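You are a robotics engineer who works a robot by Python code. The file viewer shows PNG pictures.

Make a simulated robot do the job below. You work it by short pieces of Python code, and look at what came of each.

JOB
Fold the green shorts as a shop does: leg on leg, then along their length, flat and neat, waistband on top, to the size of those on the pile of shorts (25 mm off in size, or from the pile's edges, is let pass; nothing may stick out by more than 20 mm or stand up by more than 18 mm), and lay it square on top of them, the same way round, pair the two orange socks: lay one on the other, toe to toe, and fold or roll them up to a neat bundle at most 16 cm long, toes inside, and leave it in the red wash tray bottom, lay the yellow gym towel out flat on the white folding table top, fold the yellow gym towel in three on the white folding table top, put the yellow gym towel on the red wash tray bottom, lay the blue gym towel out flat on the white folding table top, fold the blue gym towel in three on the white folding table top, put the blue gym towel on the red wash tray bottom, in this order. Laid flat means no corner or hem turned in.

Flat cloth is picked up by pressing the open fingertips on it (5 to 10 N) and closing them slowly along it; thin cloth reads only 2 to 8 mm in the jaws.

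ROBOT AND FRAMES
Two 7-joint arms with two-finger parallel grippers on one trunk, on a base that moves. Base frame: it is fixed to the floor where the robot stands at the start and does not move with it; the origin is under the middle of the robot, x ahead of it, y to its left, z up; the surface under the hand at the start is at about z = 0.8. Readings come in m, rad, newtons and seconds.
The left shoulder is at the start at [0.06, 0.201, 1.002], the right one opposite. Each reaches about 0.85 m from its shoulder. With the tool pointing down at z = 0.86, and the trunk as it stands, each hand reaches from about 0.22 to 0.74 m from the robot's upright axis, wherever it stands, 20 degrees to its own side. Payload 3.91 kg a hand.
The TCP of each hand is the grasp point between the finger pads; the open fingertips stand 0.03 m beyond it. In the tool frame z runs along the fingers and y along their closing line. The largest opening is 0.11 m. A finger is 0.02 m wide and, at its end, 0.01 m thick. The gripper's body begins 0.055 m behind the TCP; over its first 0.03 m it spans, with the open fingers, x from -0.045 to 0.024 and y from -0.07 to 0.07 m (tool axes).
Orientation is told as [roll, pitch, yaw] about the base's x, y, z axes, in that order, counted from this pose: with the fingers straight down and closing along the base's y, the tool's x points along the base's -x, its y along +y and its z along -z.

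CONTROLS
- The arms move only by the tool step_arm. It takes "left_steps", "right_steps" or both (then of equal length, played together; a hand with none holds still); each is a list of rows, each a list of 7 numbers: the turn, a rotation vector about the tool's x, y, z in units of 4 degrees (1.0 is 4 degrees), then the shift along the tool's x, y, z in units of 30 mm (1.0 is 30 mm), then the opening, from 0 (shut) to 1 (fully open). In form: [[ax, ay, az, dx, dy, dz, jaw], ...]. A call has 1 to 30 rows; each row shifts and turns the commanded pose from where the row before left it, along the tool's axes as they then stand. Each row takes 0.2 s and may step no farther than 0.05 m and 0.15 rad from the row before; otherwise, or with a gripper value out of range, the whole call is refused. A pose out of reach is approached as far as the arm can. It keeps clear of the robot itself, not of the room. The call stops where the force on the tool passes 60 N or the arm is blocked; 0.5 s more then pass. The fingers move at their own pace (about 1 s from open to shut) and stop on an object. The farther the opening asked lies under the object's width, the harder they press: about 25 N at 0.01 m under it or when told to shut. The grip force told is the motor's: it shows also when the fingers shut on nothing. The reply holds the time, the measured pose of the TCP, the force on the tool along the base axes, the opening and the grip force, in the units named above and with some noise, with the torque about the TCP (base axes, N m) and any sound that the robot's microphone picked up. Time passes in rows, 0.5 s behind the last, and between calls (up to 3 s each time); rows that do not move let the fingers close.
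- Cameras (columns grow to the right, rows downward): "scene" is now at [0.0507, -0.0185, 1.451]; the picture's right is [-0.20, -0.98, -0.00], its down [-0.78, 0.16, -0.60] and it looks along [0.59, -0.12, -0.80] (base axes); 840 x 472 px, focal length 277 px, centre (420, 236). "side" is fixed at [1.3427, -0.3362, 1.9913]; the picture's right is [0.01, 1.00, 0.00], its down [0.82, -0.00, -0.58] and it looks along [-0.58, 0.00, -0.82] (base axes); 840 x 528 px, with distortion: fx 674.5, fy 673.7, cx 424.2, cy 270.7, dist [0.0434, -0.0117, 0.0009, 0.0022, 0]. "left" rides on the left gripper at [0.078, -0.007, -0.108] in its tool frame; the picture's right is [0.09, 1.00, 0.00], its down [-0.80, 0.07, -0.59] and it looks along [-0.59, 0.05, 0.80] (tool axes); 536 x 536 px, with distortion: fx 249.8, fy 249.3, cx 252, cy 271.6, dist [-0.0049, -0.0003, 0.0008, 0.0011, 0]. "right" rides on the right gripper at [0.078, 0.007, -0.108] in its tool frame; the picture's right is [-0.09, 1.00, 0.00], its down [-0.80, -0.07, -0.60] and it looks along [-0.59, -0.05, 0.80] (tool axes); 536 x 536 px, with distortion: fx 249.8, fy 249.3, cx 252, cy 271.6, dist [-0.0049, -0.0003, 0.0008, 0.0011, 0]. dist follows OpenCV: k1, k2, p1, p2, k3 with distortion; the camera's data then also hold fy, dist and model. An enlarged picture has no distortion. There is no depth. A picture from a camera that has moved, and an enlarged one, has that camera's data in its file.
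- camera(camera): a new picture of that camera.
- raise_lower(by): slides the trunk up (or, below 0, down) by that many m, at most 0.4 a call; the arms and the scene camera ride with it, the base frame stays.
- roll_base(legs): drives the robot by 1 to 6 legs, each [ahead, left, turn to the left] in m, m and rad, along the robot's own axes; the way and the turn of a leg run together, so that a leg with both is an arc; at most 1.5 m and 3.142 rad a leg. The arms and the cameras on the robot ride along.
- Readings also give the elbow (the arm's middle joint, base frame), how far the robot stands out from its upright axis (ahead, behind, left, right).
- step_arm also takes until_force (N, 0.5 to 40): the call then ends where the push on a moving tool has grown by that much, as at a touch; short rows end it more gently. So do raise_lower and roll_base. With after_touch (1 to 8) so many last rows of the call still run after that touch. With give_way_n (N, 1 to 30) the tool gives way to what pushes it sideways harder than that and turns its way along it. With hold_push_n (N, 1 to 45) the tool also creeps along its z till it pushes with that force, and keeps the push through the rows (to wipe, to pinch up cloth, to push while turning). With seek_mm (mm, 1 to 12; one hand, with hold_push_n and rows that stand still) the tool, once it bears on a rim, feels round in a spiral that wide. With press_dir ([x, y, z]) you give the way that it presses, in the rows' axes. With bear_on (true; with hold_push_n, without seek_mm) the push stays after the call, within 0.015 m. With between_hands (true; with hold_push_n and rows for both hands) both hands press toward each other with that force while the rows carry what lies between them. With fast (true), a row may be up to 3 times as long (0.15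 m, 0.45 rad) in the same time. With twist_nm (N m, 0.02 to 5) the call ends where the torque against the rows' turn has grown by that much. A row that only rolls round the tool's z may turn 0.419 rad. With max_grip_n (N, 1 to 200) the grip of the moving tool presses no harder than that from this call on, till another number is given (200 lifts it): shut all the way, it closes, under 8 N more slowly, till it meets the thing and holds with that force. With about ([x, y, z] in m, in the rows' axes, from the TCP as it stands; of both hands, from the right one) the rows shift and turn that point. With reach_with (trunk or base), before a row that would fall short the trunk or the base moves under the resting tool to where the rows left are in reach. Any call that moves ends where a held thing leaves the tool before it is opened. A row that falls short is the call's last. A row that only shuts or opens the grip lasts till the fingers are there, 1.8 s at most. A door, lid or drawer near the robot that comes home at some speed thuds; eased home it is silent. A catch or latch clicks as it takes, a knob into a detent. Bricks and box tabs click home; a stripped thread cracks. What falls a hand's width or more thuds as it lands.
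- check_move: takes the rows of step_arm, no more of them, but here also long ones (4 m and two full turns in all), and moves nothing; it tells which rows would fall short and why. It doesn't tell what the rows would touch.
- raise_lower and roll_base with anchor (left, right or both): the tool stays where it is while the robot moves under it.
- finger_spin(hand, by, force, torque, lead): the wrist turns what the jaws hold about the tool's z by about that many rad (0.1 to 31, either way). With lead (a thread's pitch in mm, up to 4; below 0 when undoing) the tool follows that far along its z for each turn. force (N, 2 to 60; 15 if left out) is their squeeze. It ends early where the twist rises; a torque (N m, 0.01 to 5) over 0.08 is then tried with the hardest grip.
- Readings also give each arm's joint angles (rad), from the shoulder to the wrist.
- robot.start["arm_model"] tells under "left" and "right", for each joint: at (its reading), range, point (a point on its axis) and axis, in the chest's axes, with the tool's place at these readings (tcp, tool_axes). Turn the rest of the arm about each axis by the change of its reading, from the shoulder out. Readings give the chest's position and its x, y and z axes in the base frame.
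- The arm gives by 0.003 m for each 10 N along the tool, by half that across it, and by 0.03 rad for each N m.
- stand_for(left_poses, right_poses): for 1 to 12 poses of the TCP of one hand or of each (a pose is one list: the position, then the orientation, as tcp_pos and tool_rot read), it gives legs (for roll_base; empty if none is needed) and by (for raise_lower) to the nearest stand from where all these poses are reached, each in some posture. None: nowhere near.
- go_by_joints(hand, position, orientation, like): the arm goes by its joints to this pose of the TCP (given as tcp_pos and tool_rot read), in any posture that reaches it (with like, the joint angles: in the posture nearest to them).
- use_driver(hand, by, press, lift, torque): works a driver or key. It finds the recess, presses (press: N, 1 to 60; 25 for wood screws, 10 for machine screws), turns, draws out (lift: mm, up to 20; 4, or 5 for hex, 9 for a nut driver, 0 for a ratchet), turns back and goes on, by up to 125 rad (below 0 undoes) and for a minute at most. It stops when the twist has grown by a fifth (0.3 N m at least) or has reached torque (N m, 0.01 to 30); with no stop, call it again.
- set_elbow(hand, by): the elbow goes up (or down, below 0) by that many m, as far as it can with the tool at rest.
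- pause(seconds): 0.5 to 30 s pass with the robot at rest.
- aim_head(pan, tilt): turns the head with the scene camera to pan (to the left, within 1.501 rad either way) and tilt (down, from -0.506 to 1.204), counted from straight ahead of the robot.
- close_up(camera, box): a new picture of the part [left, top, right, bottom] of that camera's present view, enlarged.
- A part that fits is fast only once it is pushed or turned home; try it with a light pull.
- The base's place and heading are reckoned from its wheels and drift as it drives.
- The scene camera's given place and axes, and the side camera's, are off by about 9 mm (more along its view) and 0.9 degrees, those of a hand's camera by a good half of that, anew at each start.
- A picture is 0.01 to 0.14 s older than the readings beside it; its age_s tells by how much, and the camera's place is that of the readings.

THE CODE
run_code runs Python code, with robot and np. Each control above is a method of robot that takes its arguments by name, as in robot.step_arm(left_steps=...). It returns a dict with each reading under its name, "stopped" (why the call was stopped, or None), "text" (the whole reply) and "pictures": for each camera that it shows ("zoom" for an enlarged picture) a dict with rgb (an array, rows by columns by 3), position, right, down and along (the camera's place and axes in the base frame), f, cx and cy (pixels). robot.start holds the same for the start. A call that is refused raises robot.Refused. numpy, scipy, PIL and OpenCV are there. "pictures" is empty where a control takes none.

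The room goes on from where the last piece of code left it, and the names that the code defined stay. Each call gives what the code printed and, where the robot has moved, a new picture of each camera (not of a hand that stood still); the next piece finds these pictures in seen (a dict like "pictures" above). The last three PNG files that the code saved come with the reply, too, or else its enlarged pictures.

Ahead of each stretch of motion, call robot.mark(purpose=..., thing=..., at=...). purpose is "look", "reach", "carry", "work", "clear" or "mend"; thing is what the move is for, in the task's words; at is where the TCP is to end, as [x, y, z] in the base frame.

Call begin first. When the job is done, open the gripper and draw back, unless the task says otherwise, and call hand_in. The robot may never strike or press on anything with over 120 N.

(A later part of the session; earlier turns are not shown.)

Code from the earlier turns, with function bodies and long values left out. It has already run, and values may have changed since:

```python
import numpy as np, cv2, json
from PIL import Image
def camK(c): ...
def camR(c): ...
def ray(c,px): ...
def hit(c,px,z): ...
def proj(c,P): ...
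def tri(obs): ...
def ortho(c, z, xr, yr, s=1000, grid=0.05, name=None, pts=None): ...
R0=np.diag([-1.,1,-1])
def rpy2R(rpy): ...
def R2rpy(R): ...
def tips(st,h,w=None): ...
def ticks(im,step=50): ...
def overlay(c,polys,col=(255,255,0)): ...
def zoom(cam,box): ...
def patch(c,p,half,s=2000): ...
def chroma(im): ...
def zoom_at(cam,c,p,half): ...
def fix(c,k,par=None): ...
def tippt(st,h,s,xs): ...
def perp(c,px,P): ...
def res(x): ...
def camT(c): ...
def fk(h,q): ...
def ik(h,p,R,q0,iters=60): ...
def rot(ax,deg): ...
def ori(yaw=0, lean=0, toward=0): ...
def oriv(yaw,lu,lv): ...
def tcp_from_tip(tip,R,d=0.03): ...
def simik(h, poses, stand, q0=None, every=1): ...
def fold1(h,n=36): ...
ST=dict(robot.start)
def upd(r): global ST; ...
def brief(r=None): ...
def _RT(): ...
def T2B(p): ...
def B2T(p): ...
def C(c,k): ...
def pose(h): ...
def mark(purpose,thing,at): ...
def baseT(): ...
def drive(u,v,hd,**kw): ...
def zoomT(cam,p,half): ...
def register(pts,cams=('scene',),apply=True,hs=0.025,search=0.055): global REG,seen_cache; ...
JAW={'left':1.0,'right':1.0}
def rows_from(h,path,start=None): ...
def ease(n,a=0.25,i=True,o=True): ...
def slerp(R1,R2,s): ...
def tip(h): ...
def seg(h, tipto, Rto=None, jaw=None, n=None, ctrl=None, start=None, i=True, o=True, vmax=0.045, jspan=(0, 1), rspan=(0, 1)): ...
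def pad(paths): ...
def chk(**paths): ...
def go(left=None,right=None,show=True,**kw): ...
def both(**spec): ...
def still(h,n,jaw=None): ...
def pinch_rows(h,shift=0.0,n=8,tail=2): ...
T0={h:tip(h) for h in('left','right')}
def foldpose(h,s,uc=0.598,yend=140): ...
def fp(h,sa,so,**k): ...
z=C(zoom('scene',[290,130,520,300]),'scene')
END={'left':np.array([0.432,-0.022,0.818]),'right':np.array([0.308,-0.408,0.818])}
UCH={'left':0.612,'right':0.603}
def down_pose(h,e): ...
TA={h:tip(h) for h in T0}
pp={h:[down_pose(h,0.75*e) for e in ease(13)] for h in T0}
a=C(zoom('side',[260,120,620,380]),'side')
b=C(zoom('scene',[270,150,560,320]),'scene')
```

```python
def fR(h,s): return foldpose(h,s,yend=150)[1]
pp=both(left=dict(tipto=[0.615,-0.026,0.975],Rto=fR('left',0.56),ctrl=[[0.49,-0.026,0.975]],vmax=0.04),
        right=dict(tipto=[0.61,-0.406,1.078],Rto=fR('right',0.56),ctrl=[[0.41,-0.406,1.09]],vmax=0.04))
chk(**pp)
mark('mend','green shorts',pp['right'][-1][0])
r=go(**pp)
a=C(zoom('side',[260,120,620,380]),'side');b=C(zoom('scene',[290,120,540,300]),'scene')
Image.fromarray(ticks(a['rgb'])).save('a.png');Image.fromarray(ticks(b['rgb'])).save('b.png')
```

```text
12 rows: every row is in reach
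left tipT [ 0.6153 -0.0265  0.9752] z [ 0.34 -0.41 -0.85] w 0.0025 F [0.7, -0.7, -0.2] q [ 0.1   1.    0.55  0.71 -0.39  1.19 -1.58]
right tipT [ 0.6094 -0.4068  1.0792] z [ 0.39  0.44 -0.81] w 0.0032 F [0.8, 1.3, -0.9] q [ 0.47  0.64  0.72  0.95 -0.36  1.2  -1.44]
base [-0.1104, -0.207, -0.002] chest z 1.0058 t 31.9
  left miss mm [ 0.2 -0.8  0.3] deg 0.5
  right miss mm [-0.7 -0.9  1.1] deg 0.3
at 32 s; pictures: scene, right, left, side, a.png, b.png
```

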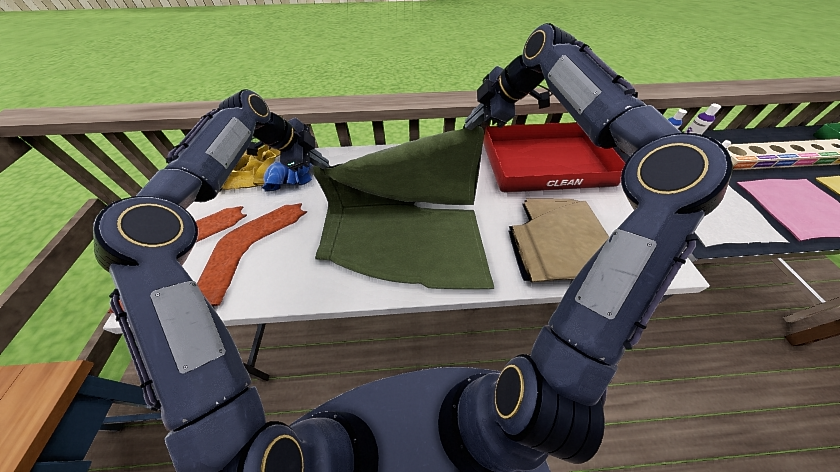

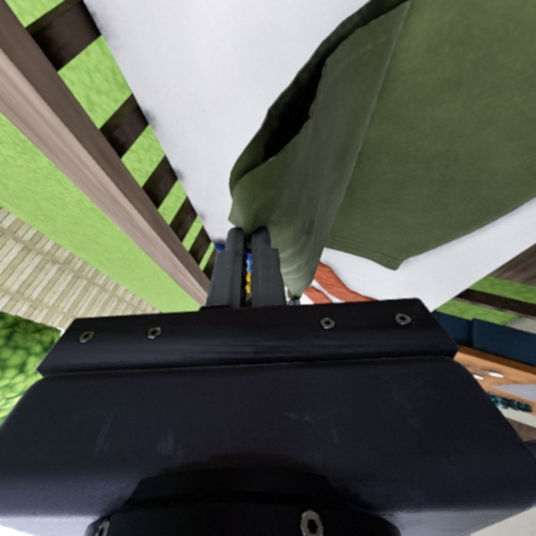

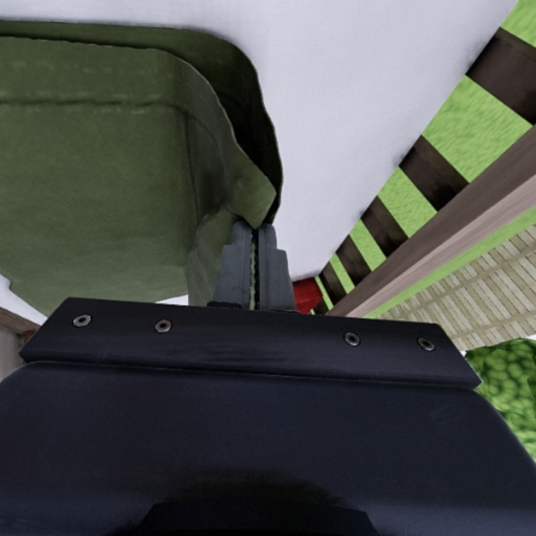

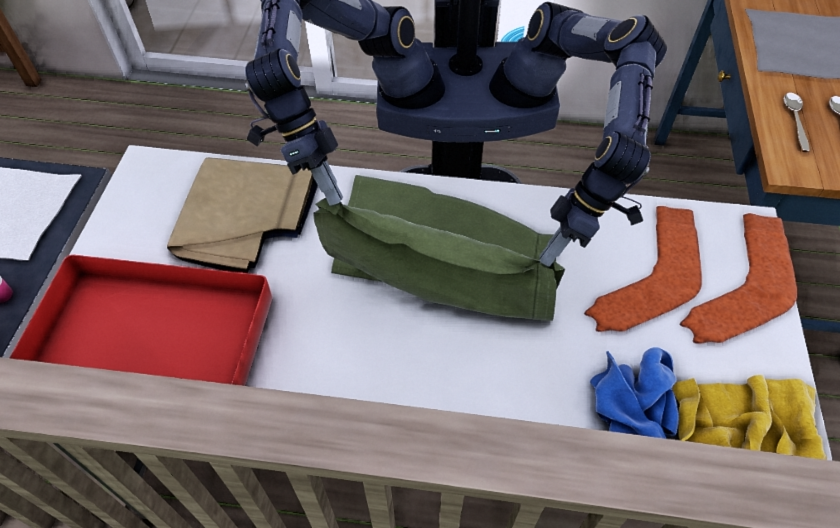

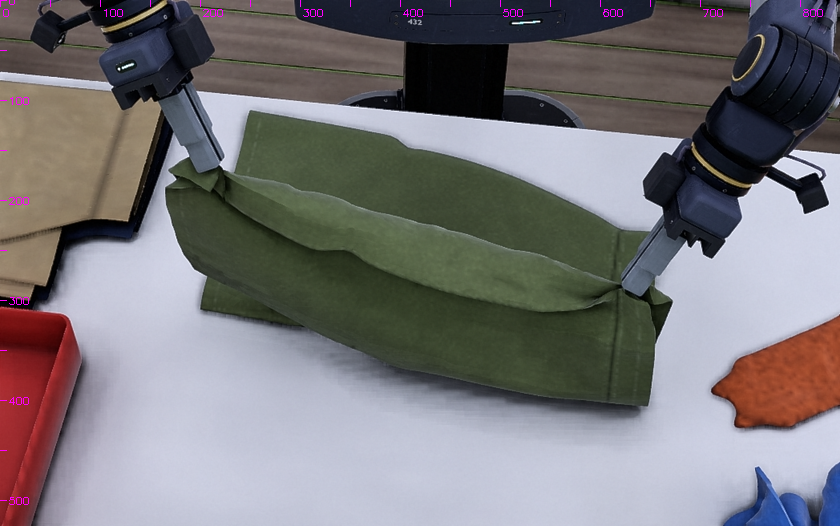

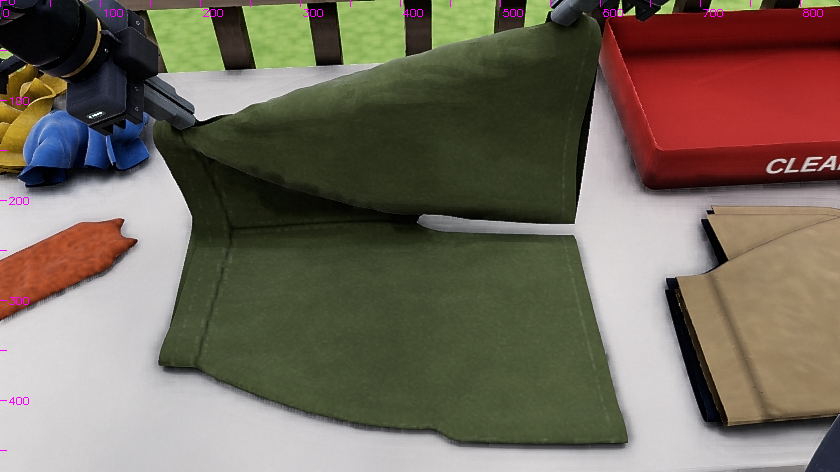

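```python
rc=C(seen['right'],'right')
print(tri([(b,(574,223)),(rc,(410,1))]))
print(tri([(b,(574,223)),(a,(208,278))]))
for zz in(0.81,0.82,0.83,0.84):print(hit(b,[(574,223)],zz))
print('lower inner',hit(b,[(574,236)],0.806),'crotch',hit(b,[(418,219)],0.806),'waist c',hit(b,[(232,230)],0.808))
print('lower corners',hit(b,[(160,363),(627,441)],0.806))
```

```text
(array([ 0.5509, -0.4429,  0.851 ]), [0.001, 0.001])
(array([ 0.5587, -0.4461,  0.8418]), [0.0005, 0.0005])
[ 0.5886 -0.4571  0.81  ]
[ 0.5792 -0.4538  0.82  ]
[ 0.5698 -0.4505  0.83  ]
[ 0.5604 -0.4472  0.84  ]
lower inner [ 0.5707 -0.4543  0.806 ] crotch [ 0.6141 -0.2656  0.806 ] waist c [ 0.611  -0.0358  0.808 ]
lower corners [[ 0.4217  0.0232  0.806 ]
 [ 0.2936 -0.4543  0.806 ]]
at 32 s; pictures: none, as the robot has not moved
```

```python
pp=both(left=dict(tipto=[0.595,-0.024,0.962],Rto=fR('left',0.6),ctrl=[[0.62,-0.025,0.968]],vmax=0.015),
        right=dict(tipto=[0.60,-0.410,1.015],Rto=fR('right',0.6),ctrl=[[0.645,-0.41,1.06],[0.635,-0.41,1.03]],vmax=0.02))
mark('work','green shorts',pp['right'][-1][0])
r=go(**pp)
a=C(zoom('side',[260,120,620,380]),'side');b=C(zoom('scene',[290,120,540,300]),'scene')
Image.fromarray(ticks(a['rgb'])).save('a.png');Image.fromarray(ticks(b['rgb'])).save('b.png')
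```

```text
left tipT [ 0.5949 -0.024   0.962 ] z [ 0.32 -0.43 -0.85] w 0.0025 F [0.7, -1.0, 0.0] q [ 0.16  0.95  0.57  0.86 -0.38  1.14 -1.65]
right tipT [ 0.6001 -0.4095  1.0155] z [ 0.37  0.44 -0.82] w 0.0032 F [0.5, 0.3, -0.2] q [ 0.56  0.65  0.72  1.12 -0.36  1.06 -1.55]
base [-0.1104, -0.207, -0.002] chest z 1.0058 t 34.3
  left miss mm [-0.2  0.   0. ] deg 0.2
  right miss mm [-0.   0.6  0.5] deg 0.3
at 35 s; pictures: scene, right, left, side, a.png, b.png
```

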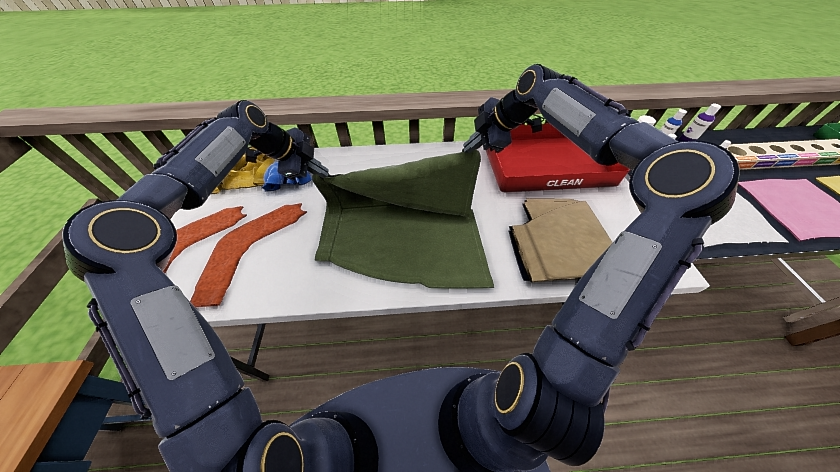

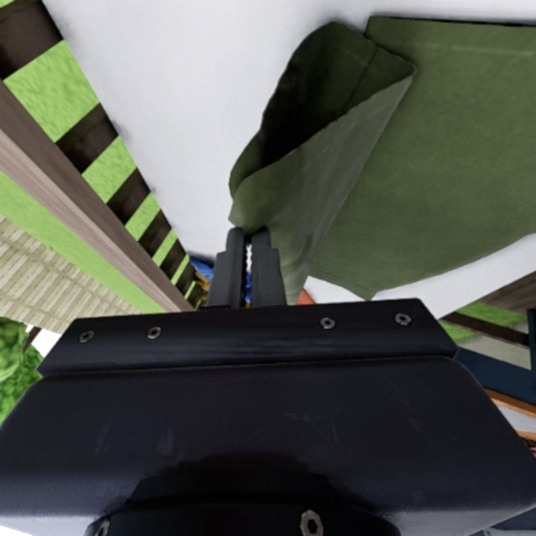

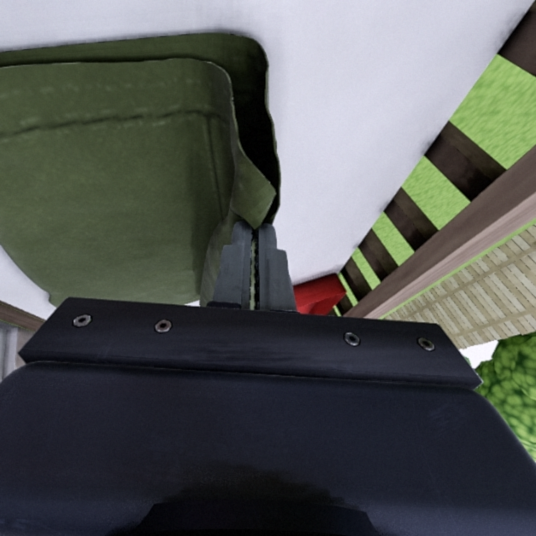

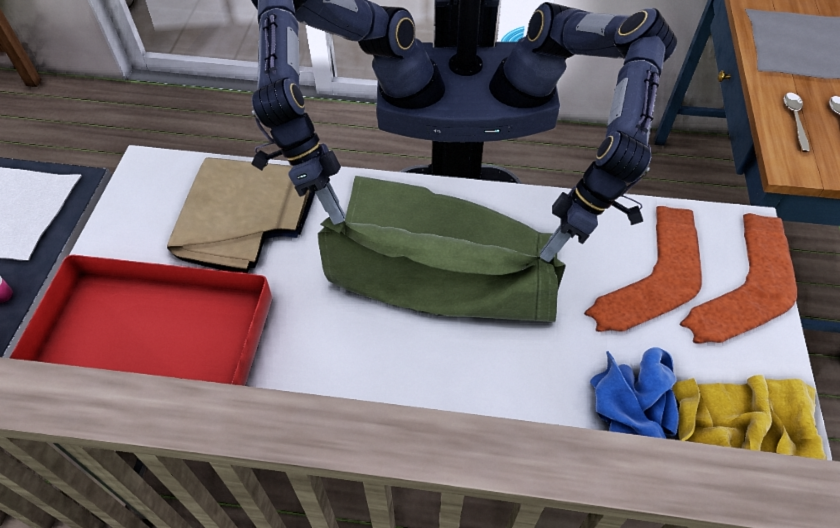

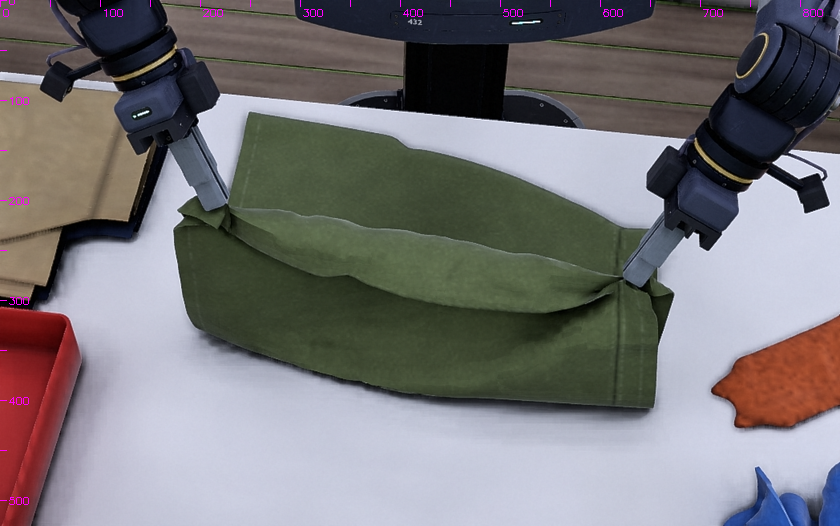

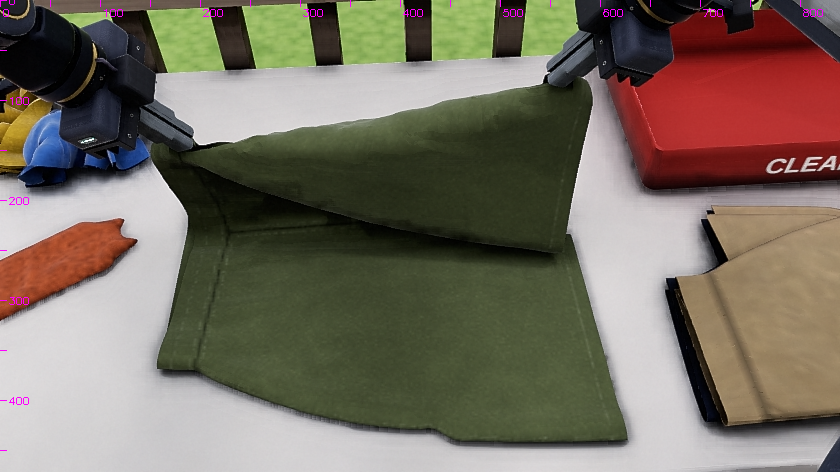

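```python
print(hit(C(seen['right'],'right'),[(380,47),(335,22),(415,68)],0.812))
pp=both(left=dict(tipto=[0.436,-0.022,0.826],Rto=fR('left',1),ctrl=[[0.54,-0.024,0.958],[0.48,-0.023,0.895]],vmax=0.025),
        right=dict(tipto=[0.310,-0.409,0.826],Rto=fR('right',1),ctrl=[[0.50,-0.408,1.035],[0.41,-0.408,0.94]],vmax=0.025))
chk(**pp)
mark('work','green shorts',pp['right'][-1][0])
r=go(**pp)
a=C(zoom('side',[290,130,610,350]),'side');b=C(zoom('scene',[290,170,540,310]),'scene')
Image.fromarray(ticks(a['rgb'])).save('a.png');Image.fromarray(ticks(b['rgb'])).save('b.png')
ortho(a,0.81,(0.25,0.68),(-0.55,0.1),s=1400,name='c.png')
```

```text
[[ 0.5602 -0.4355  0.812 ]
 [ 0.6015 -0.4492  0.812 ]
 [ 0.5269 -0.4236  0.812 ]]
23 rows: every row is in reach
left tipT [ 0.4351 -0.0217  0.8265] z [ 0.12 -0.46 -0.88] w 0.0025 F [-1.2, -2.8, 0.4] q [ 0.53  0.88  0.73  1.55 -0.53  0.88 -2.45]
right tipT [ 0.309  -0.41    0.8266] z [ 0.12  0.46 -0.88] w 0.0036 F [2.6, 3.3, 0.0] q [ 1.26  0.46  0.99  2.22 -0.41  0.55 -2.53]
base [-0.1104, -0.207, -0.002] chest z 1.006 t 41.1
  left miss mm [-0.7  0.4  0.4] deg 0.5
  right miss mm [-0.9 -1.1  0.5] deg 0.4
at 41 s; pictures: scene, right, left, side, a.png, b.png, c.png
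```

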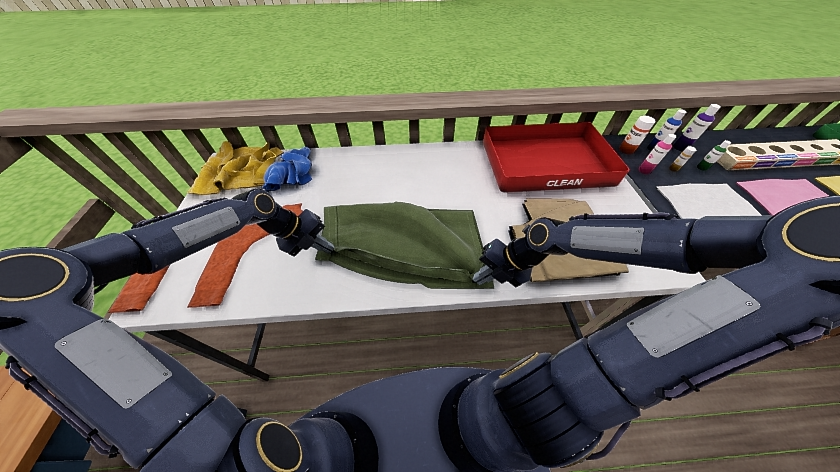

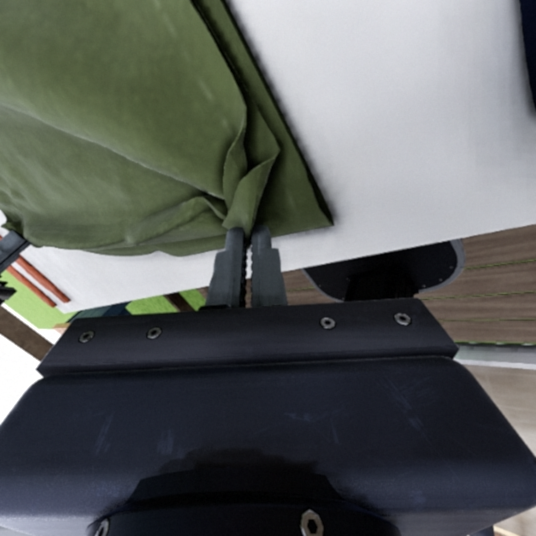

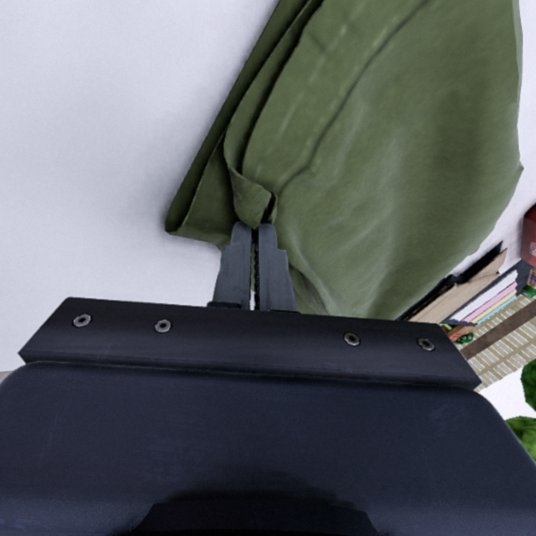

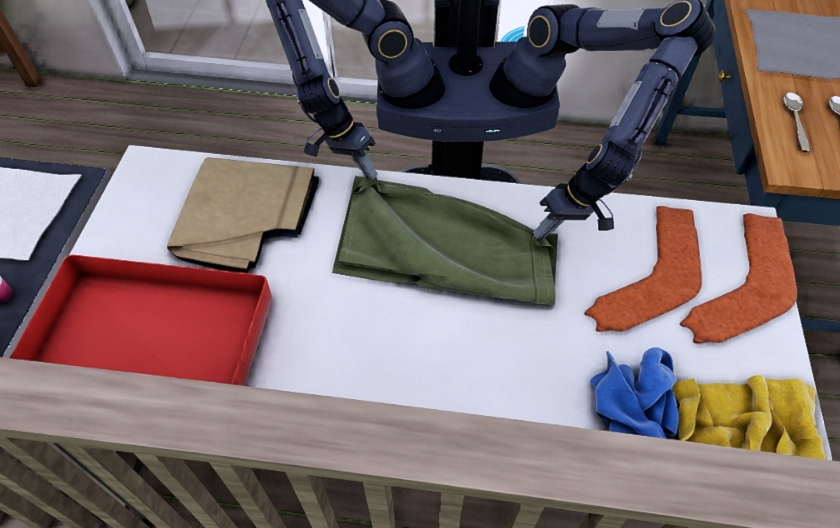

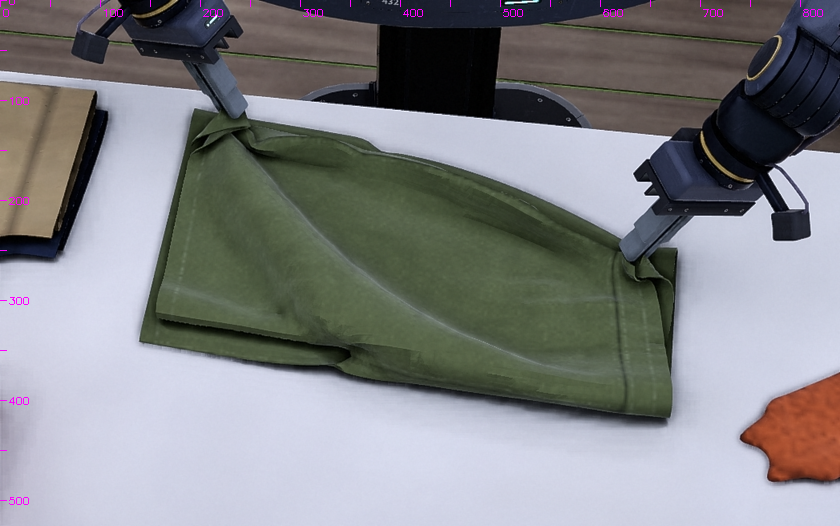

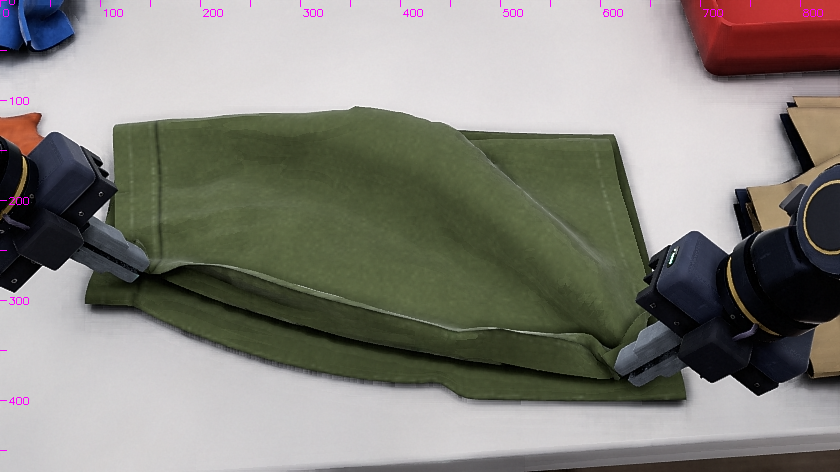

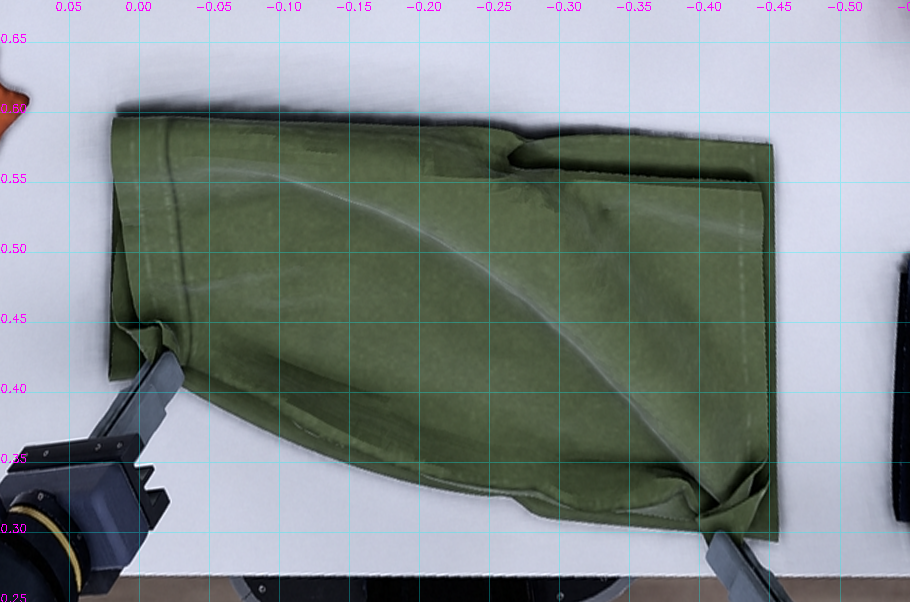

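```python
def hold(h,n,jaw):
    p,R=pose(h);j0=JAW[h];return [(p,R,j0+(jaw-j0)*(i+1)/n) for i in range(n)]
mark('clear','green shorts',[0.31,-0.45,0.92])
pp={}
for h,d in(('left',[-0.02,0.04,0.075]),('right',[-0.005,-0.04,0.075])):
    a=hold(h,2,0.22)+hold(h,2,0.22)[-1:]*2
    pp[h]=a+seg(h,tip(h)+d,jaw=0.4,start=a[-1],n=7)
r=go(**pp)
def views(box_side,box_scene,ur,vr,z=0.81,s=1400):
    a=C(zoom('side',box_side),'side');b=C(zoom('scene',box_scene),'scene')
    Image.fromarray(ticks(a['rgb'])).save('a.png');Image.fromarray(ticks(b['rgb'])).save('b.png')
    ortho(a,z,ur,vr,s=s,name='c.png');return a,b
a,b=views([290,130,610,350],[290,170,540,310],(0.25,0.68),(-0.55,0.1))
```

```text
left tipT [0.4158 0.0169 0.901 ] z [ 0.12 -0.46 -0.88] w 0.0428 F [0.2, -0.4, 0.0] q [ 0.63  0.72  0.83  1.53 -0.43  1.05 -2.52]
right tipT [ 0.3054 -0.4512  0.9021] z [ 0.12  0.46 -0.88] w 0.0436 F [0.2, 0.3, 0.0] q [ 1.75  0.33  1.47  2.12 -0.23  0.86 -2.69]
base [-0.1104, -0.207, -0.002] chest z 1.0062 t 54.5
  left miss mm [ 0.7 -1.5 -0.4] deg 0.1
  right miss mm [ 1.5 -1.2  0.6] deg 0.2
at 54 s; pictures: scene, right, left, side, a.png, b.png, c.png
```

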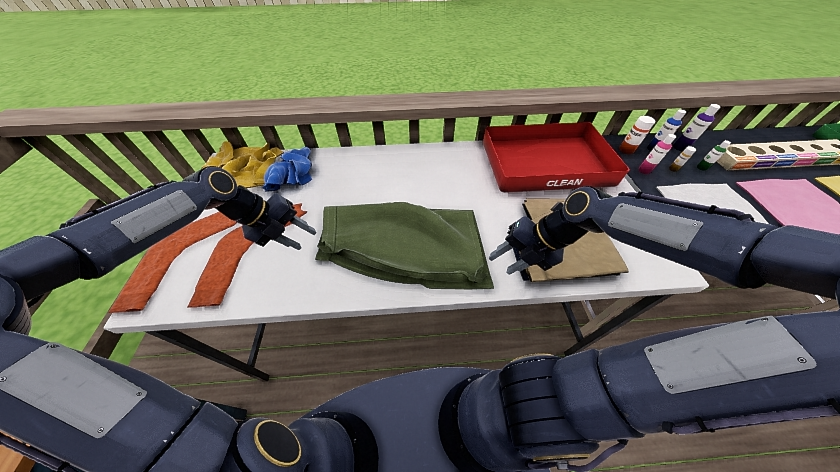

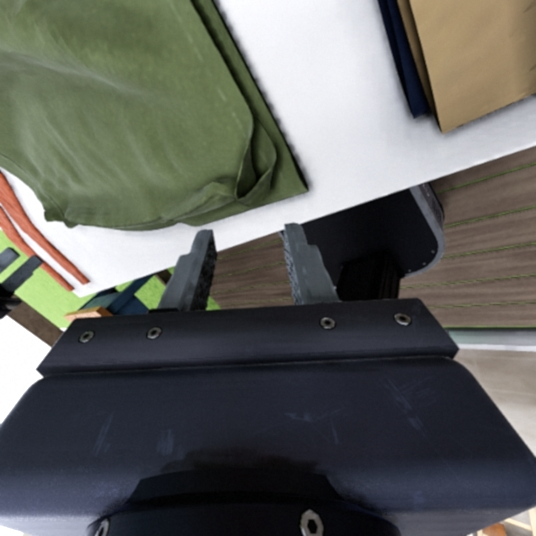

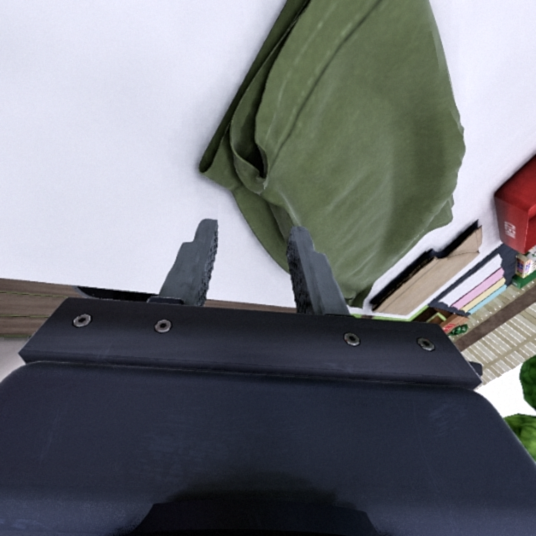

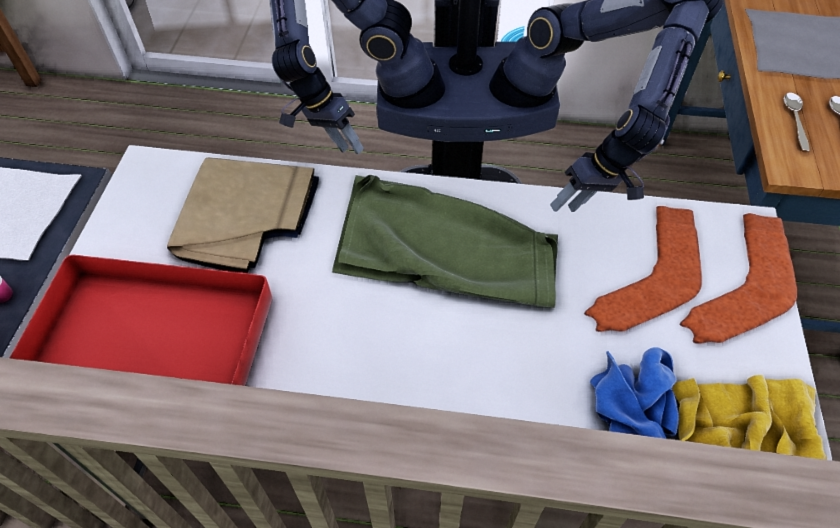

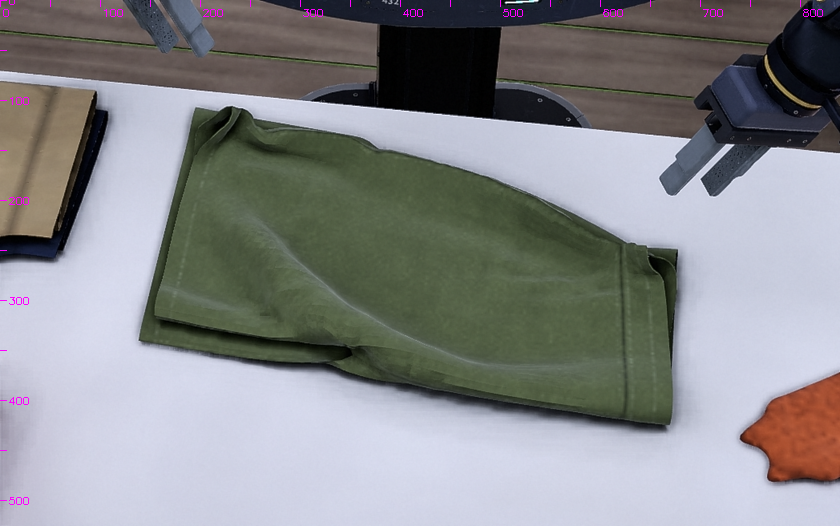

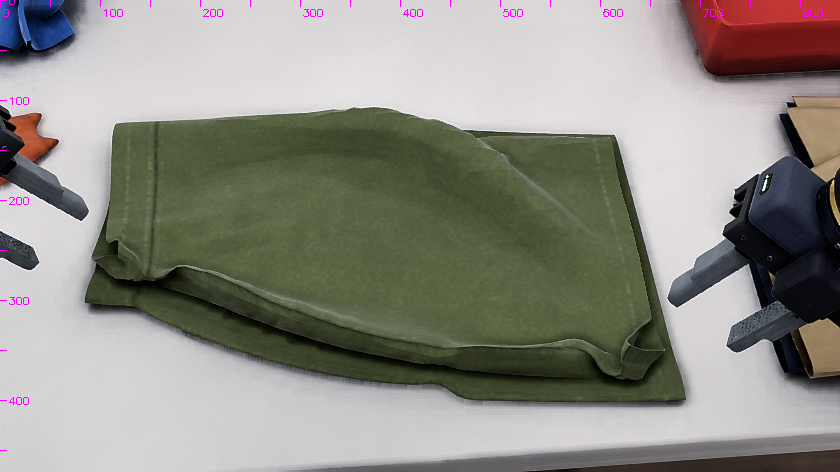

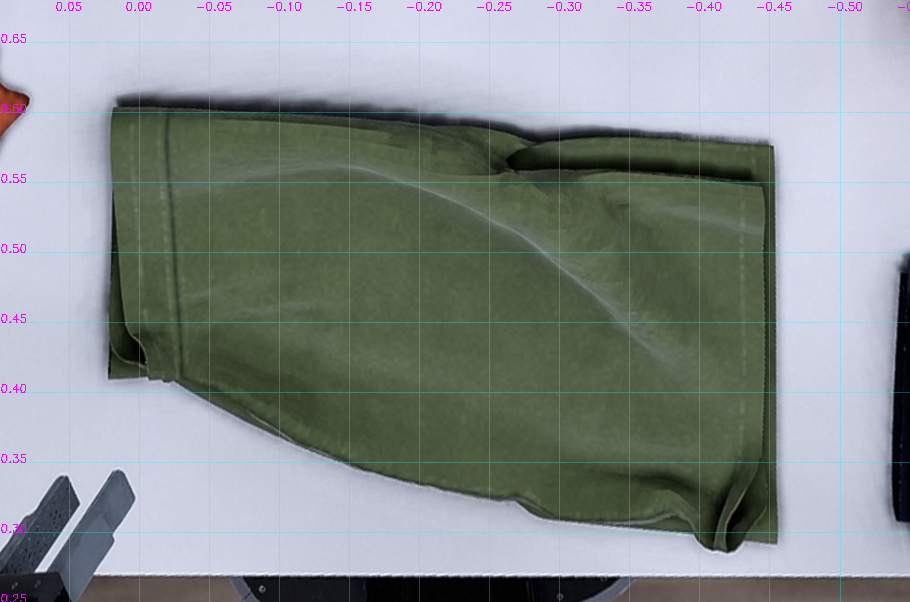

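```python
for n,p,q in[('notch',(378,149),(445,346)),('upper inner hem',(155,316),(611,137)),('hem corner top',(237,107),(640,378)),('waist c',(670,422),(113,125)),('hump',(400,345),(400,110))]:
    print(n,tri([(a,p),(b,q)]))
z1=zoom('right',[60,60,340,260]);z2=zoom('left',[170,60,420,310])
Image.fromarray(np.hstack([z1['rgb'],z2['rgb']])).save('a.png')
Image.fromarray(np.vstack([zoom('scene',[430,245,510,295])['rgb'],zoom('scene',[305,222,385,272])['rgb']])).save('b.png')
Image.fromarray(np.vstack([zoom('side',[330,160,470,248])['rgb'],zoom('side',[450,190,590,278])['rgb']])).save('c.png')
```

```text
notch (array([ 0.3395, -0.2688,  0.8289]), [0.0024, 0.0024])
upper inner hem (array([ 0.555 , -0.4418,  0.821 ]), [0.0015, 0.0015])
hem corner top (array([ 0.3012, -0.4136,  0.8275]), [0.0035, 0.0035])
waist c (array([0.6066, 0.0208, 0.8208]), [0.0026, 0.0026])
hump (array([ 0.5773, -0.2332,  0.8486]), [0.0152, 0.0152])
at 54 s; pictures: a.png, b.png, c.png
```

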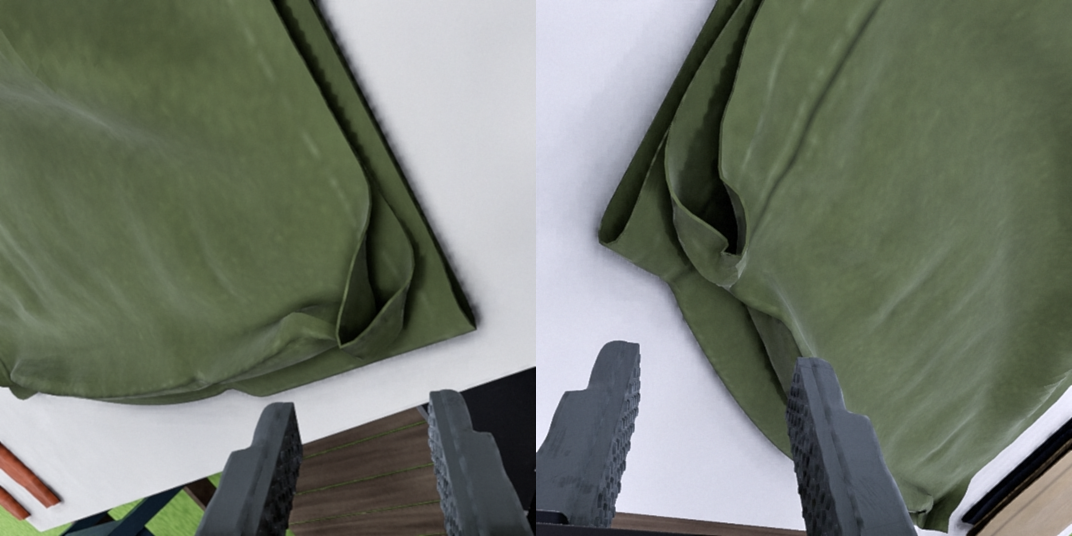

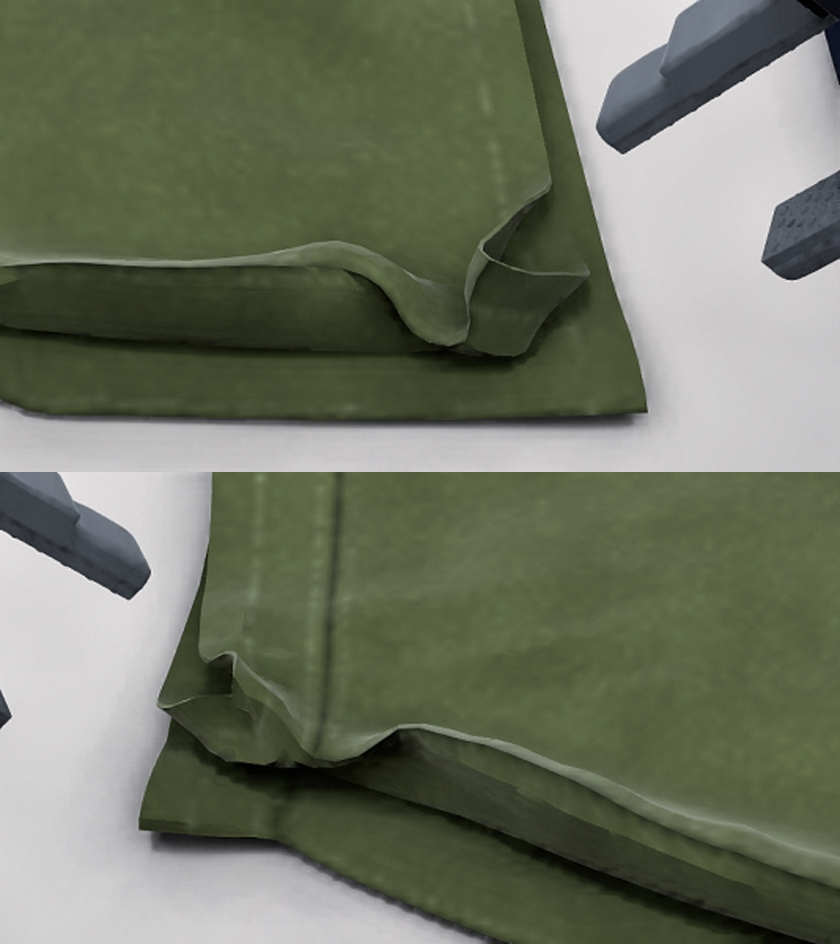

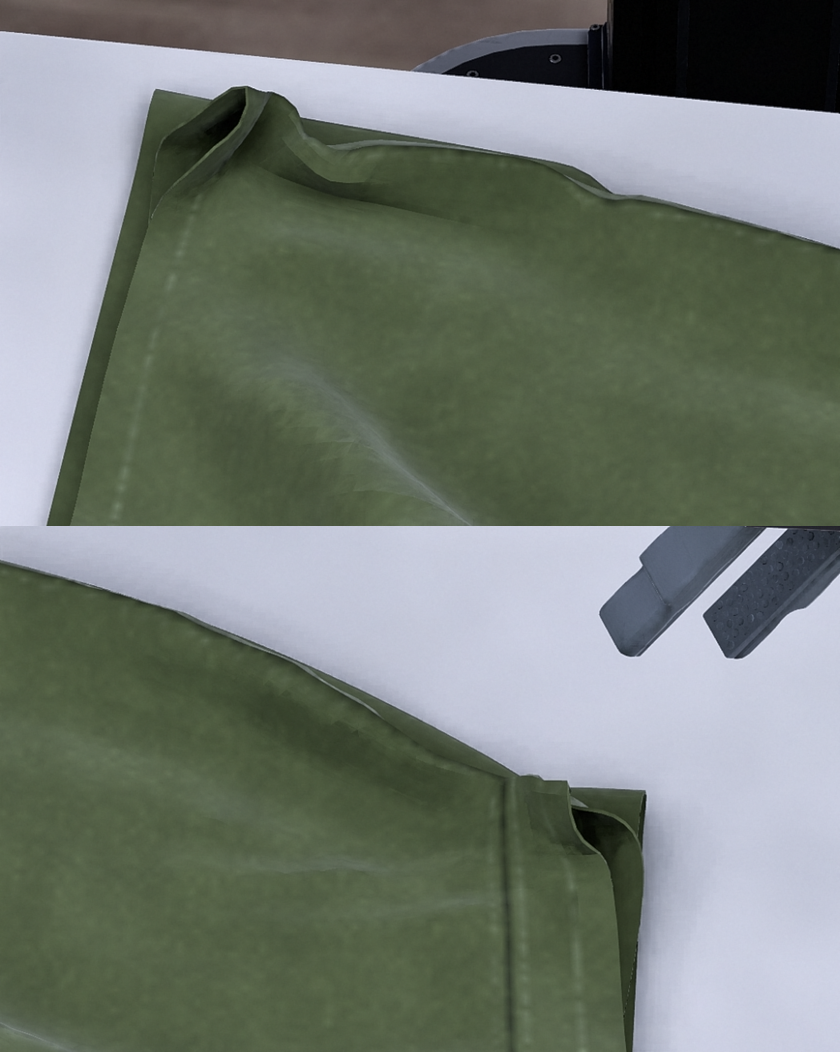

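```python
print('base',hit(b,[(160,280),(230,308),(300,337),(380,357),(450,367),(550,377),(610,378)],0.812)[:,:2])
print('top',hit(b,[(185,266),(230,277),(300,305),(380,334),(450,346),(550,343),(580,340)],0.832)[:,:2])
print('lower',hit(b,[(86,302),(135,307),(230,350),(300,370),(380,383),(440,385),(470,398),(600,400),(685,399)],0.805)[:,:2])
print('corners',hit(b,[(110,245),(95,260),(125,278)],0.828)[:,:2],hit(b,[(650,318),(630,338),(663,350),(630,378)],0.828)[:,:2])
print(baseT())
for h,t,R in[('left',[0.38,-0.13,0.815],ori(-25,30,-25)),('right',[0.30,-0.33,0.815],ori(-5,25,-5)),('left',[0.6,-0.2,0.815],ori(0,10,0)),('right',[0.30,-0.43,0.815],ori(30,25,30))]:
    simik(h,[(tcp_from_tip(t,R),R)],(*baseT(),1.006))
```

```text
base [[ 0.4308 -0.0375]
 [ 0.3984 -0.0982]
 [ 0.3664 -0.1562]
 [ 0.3433 -0.2199]
 [ 0.3302 -0.2745]
 [ 0.3156 -0.3517]
 [ 0.3113 -0.3982]]
top [[ 0.4293 -0.0629]
 [ 0.4155 -0.1007]
 [ 0.384  -0.1583]
 [ 0.3524 -0.2213]
 [ 0.3376 -0.275 ]
 [ 0.3344 -0.3526]
 [ 0.3353 -0.3762]]
lower [[ 0.418   0.0242]
 [ 0.4099 -0.0175]
 [ 0.3627 -0.0992]
 [ 0.3403 -0.1558]
 [ 0.324  -0.2188]
 [ 0.3188 -0.2658]
 [ 0.3058 -0.2882]
 [ 0.2966 -0.3886]
 [ 0.2925 -0.4545]]
corners [[ 0.4588  0.0036]
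 [ 0.444   0.0139]
 [ 0.4238 -0.0135]] [[ 0.3534 -0.4359]
 [ 0.3365 -0.4164]
 [ 0.324  -0.4398]
 [ 0.3019 -0.4095]]
(np.float64(-0.07924702777903765), np.float64(-0.22478198580772638), np.float64(7.695408440973835))
left 0 [-0.59  0.69 -0.32  2.09 -0.71  0.    0.44] err 0.0002 elbow [ 0.13 -0.01  1.29]
right 0 [-0.21  0.45  0.14  2.46 -1.7   0.6   2.1 ] err 0.0000 elbow [ 0.16 -0.47  1.3 ]
left 0 [-0.44  1.44 -0.06  0.43 -0.33  1.26  0.37] err 0.0001 elbow [ 0.27 -0.09  1.09]
right 0 [ 0.42  0.2   0.05  2.46 -0.3   0.05 -0.54] err 0.0000 elbow [ 0.08 -0.54  1.3 ]
at 54 s; pictures: none, as the robot has not moved
```

```python
def via(h,Rmid,Rto,tipto,**k):
    # long wrist turn: go through Rmid so that the turn runs the right way
    pass
def seg_yaw(h,tipto,yaw0,yaw1,lean1=(0,0),jaw=None,ctrl=None,n=None):
    # turn about the vertical by yaw1-yaw0 (any size) while the lean blends to lean1=(deg,heading)
    p,R=pose(h);L0=R@(rot([0,0,1],yaw0)@R0).T;L1=ori(0,*lean1)@R0.T
    def mk(n):
        base=seg(h,tipto,jaw=jaw,ctrl=ctrl,n=n);out=[]
        for (q,Q,j),s in zip(base,ease(n)):
            t=q+Q[:,2]*0.03;Rn=slerp(L0,L1,s)@rot([0,0,1],yaw0+(yaw1-yaw0)*s)@R0
            out.append((tcp_from_tip(t,Rn),Rn,j))
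        return out
    if n:return mk(n)
    for n in range(2,150):
        out=mk(n);r=np.array(rows_from(h,out))
        if np.linalg.norm(r[:,3:6],axis=1).max()*0.03<0.046 and np.radians(np.linalg.norm(r[:,:3],axis=1).max()*4)<0.145:return out
def both_yaw(**spec):
    n=max(len(seg_yaw(h,**s)) for h,s in spec.items())
    return {h:seg_yaw(h,n=n,**s) for h,s in spec.items()}
def press(hs,f=5,n=4,show=True,**kw):
    r=upd(robot.step_arm(**{h+'_steps':still(h,n) for h in hs},hold_push_n=f,**kw))
    if show:brief(r)
    return r
def unit(deg): return np.array([np.cos(np.radians(deg)),np.sin(np.radians(deg)),0])
HL=np.array([0.400,-0.105,0]);nL=unit(-28);HR=np.array([0.325,-0.328,0]);nR=unit(-8)
up=np.array([0,0,1.])
pp=both_yaw(left=dict(tipto=HL+nL*0.04+up*0.823,yaw0=-150,yaw1=-208,jaw=0.6,ctrl=[HL+nL*0.045+up*0.91]),
            right=dict(tipto=HR+nR*0.04+up*0.823,yaw0=150,yaw1=-8,jaw=0.6,ctrl=[[0.33,-0.42,0.93],HR+nR*0.045+up*0.93]))
pp['left']+=seg('left',HL-nL*0.014+up*0.817,start=pp['left'][-1],n=6)
pp['right']+=seg('right',HR-nR*0.012+up*0.817,start=pp['right'][-1],n=6)
chk(**pp)
for h in pp: simik(h,pp[h],(*baseT(),1.006),q0=ST[h+'_joint angles'],every=8)
```

```text
32 rows: every row is in reach
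left 0 [ 0.64  0.74  0.88  1.53 -0.48  1.07 -2.47] err 0.0000 elbow [0.1  0.22 1.19]
left 8 [ 0.51  0.92  1.09  1.52 -0.88  1.21 -2.33] err 0.0000 elbow [0.16 0.21 1.15]
left 16 [ 0.29  1.1   1.1   1.44 -1.15  1.38 -2.49] err 0.0000 elbow [0.22 0.15 1.12]
left 24 [ 0.2   1.22  1.07  1.4  -1.29  1.47 -2.7 ] err 0.0000 elbow [0.25 0.12 1.09]
left 31 [ 0.33  1.15  1.1   1.63 -1.3   1.43 -2.62] err 0.0000 elbow [0.22 0.16 1.1 ]
right 0 [ 1.75  0.41  1.53  2.1  -0.33  0.9  -2.57] err 0.0001 elbow [ 0.01 -0.64  1.25]
right 8 [ 1.32  0.28  1.28  2.04 -0.36  0.92 -1.56] err 0.0000 elbow [ 0.06 -0.61  1.28]
right 16 [ 0.54  0.41  0.76  1.95 -0.62  0.97 -0.  ] err 0.0000 elbow [ 0.14 -0.57  1.27]
right 24 [ 0.21  0.59  0.45  1.93 -0.78  0.9   0.99] err 0.0000 elbow [ 0.21 -0.52  1.25]
right 31 [ 0.17  0.53  0.43  2.1  -0.81  0.81  1.14] err 0.0000 elbow [ 0.19 -0.52  1.27]
at 54 s; pictures: scene, side
```

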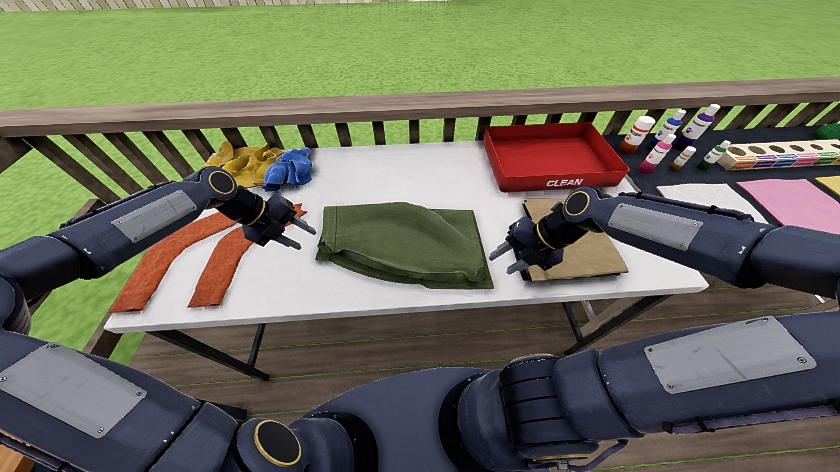

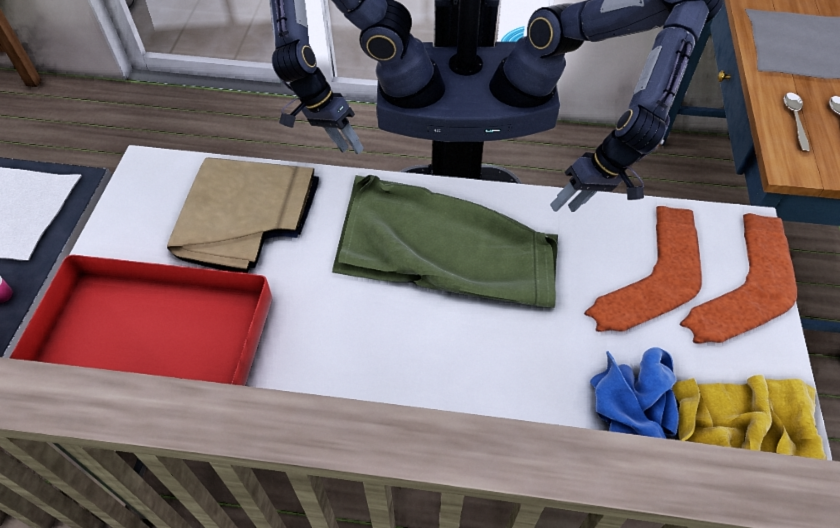

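```python
mark('work','green shorts',pp['right'][-1][0])
r=go(**pp)
r=press(['left','right'],5,4)
r=go(**both(left=dict(tipto=tip('left')+[0.0,0,0.04],n=None),right=dict(tipto=tip('right')+[0.0,0,0.04]))if False else both(left=dict(tipto=tip('left')+[0.005,0,0.04],vmax=0.02),right=dict(tipto=tip('right')+[0.005,0,0.04],vmax=0.02)))
a,b=views([290,130,610,350],[290,170,540,310],(0.25,0.68),(-0.55,0.1))
```

```text
left tipT [ 0.3876 -0.0976  0.8174] z [ 0.  0. -1.] w 0.0652 F [0.5, -0.5, -0.2] q [ 0.12  0.92  0.68  1.65 -0.98  1.12 -2.76]
right tipT [ 0.313  -0.326   0.8161] z [ 0. -0. -1.] w 0.0655 F [-0.1, 0.0, 0.2] q [ 0.11  0.53  0.37  2.12 -0.8   0.78  1.15]
base [-0.1104, -0.207, -0.002] chest z 1.0066 t 61.8
  left miss mm [-0.1  0.9  0.4] deg 0.3
  right miss mm [-0.2  0.4 -0.9] deg 0.2
left tipT [ 0.3869 -0.0974  0.8096] z [ 0.  0. -1.] w 0.0652 F [0.2, -0.2, -0.1] q [ 0.12  0.93  0.66  1.66 -1.    1.1  -2.75]
right tipT [ 0.3127 -0.3266  0.8102] z [ 0. -0. -1.] w 0.0655 F [-0.3, 0.2, 0.3] q [ 0.11  0.55  0.36  2.12 -0.82  0.77  1.16]
base [-0.1104, -0.207, -0.002] chest z 1.0066 t 63.0
left tipT [ 0.3916 -0.0978  0.8504] z [ 0.  0. -1.] w 0.0652 F [0.7, -0.1, 0.0] q [ 0.11  0.87  0.71  1.62 -0.93  1.19 -2.8 ]
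right tipT [ 0.3175 -0.3265  0.8497] z [ 0. -0. -1.] w 0.0655 F [0.2, 0.5, -0.3] q [ 0.12  0.46  0.42  2.08 -0.7   0.87  1.07]
base [-0.1104, -0.207, -0.002] chest z 1.0066 t 64.1
  left miss mm [-0.3 -0.5  0.8] deg 0.0
  right miss mm [-0.2  0.1 -0.5] deg 0.1
at 64 s; pictures: scene, right, left, side, a.png, b.png, c.png
```

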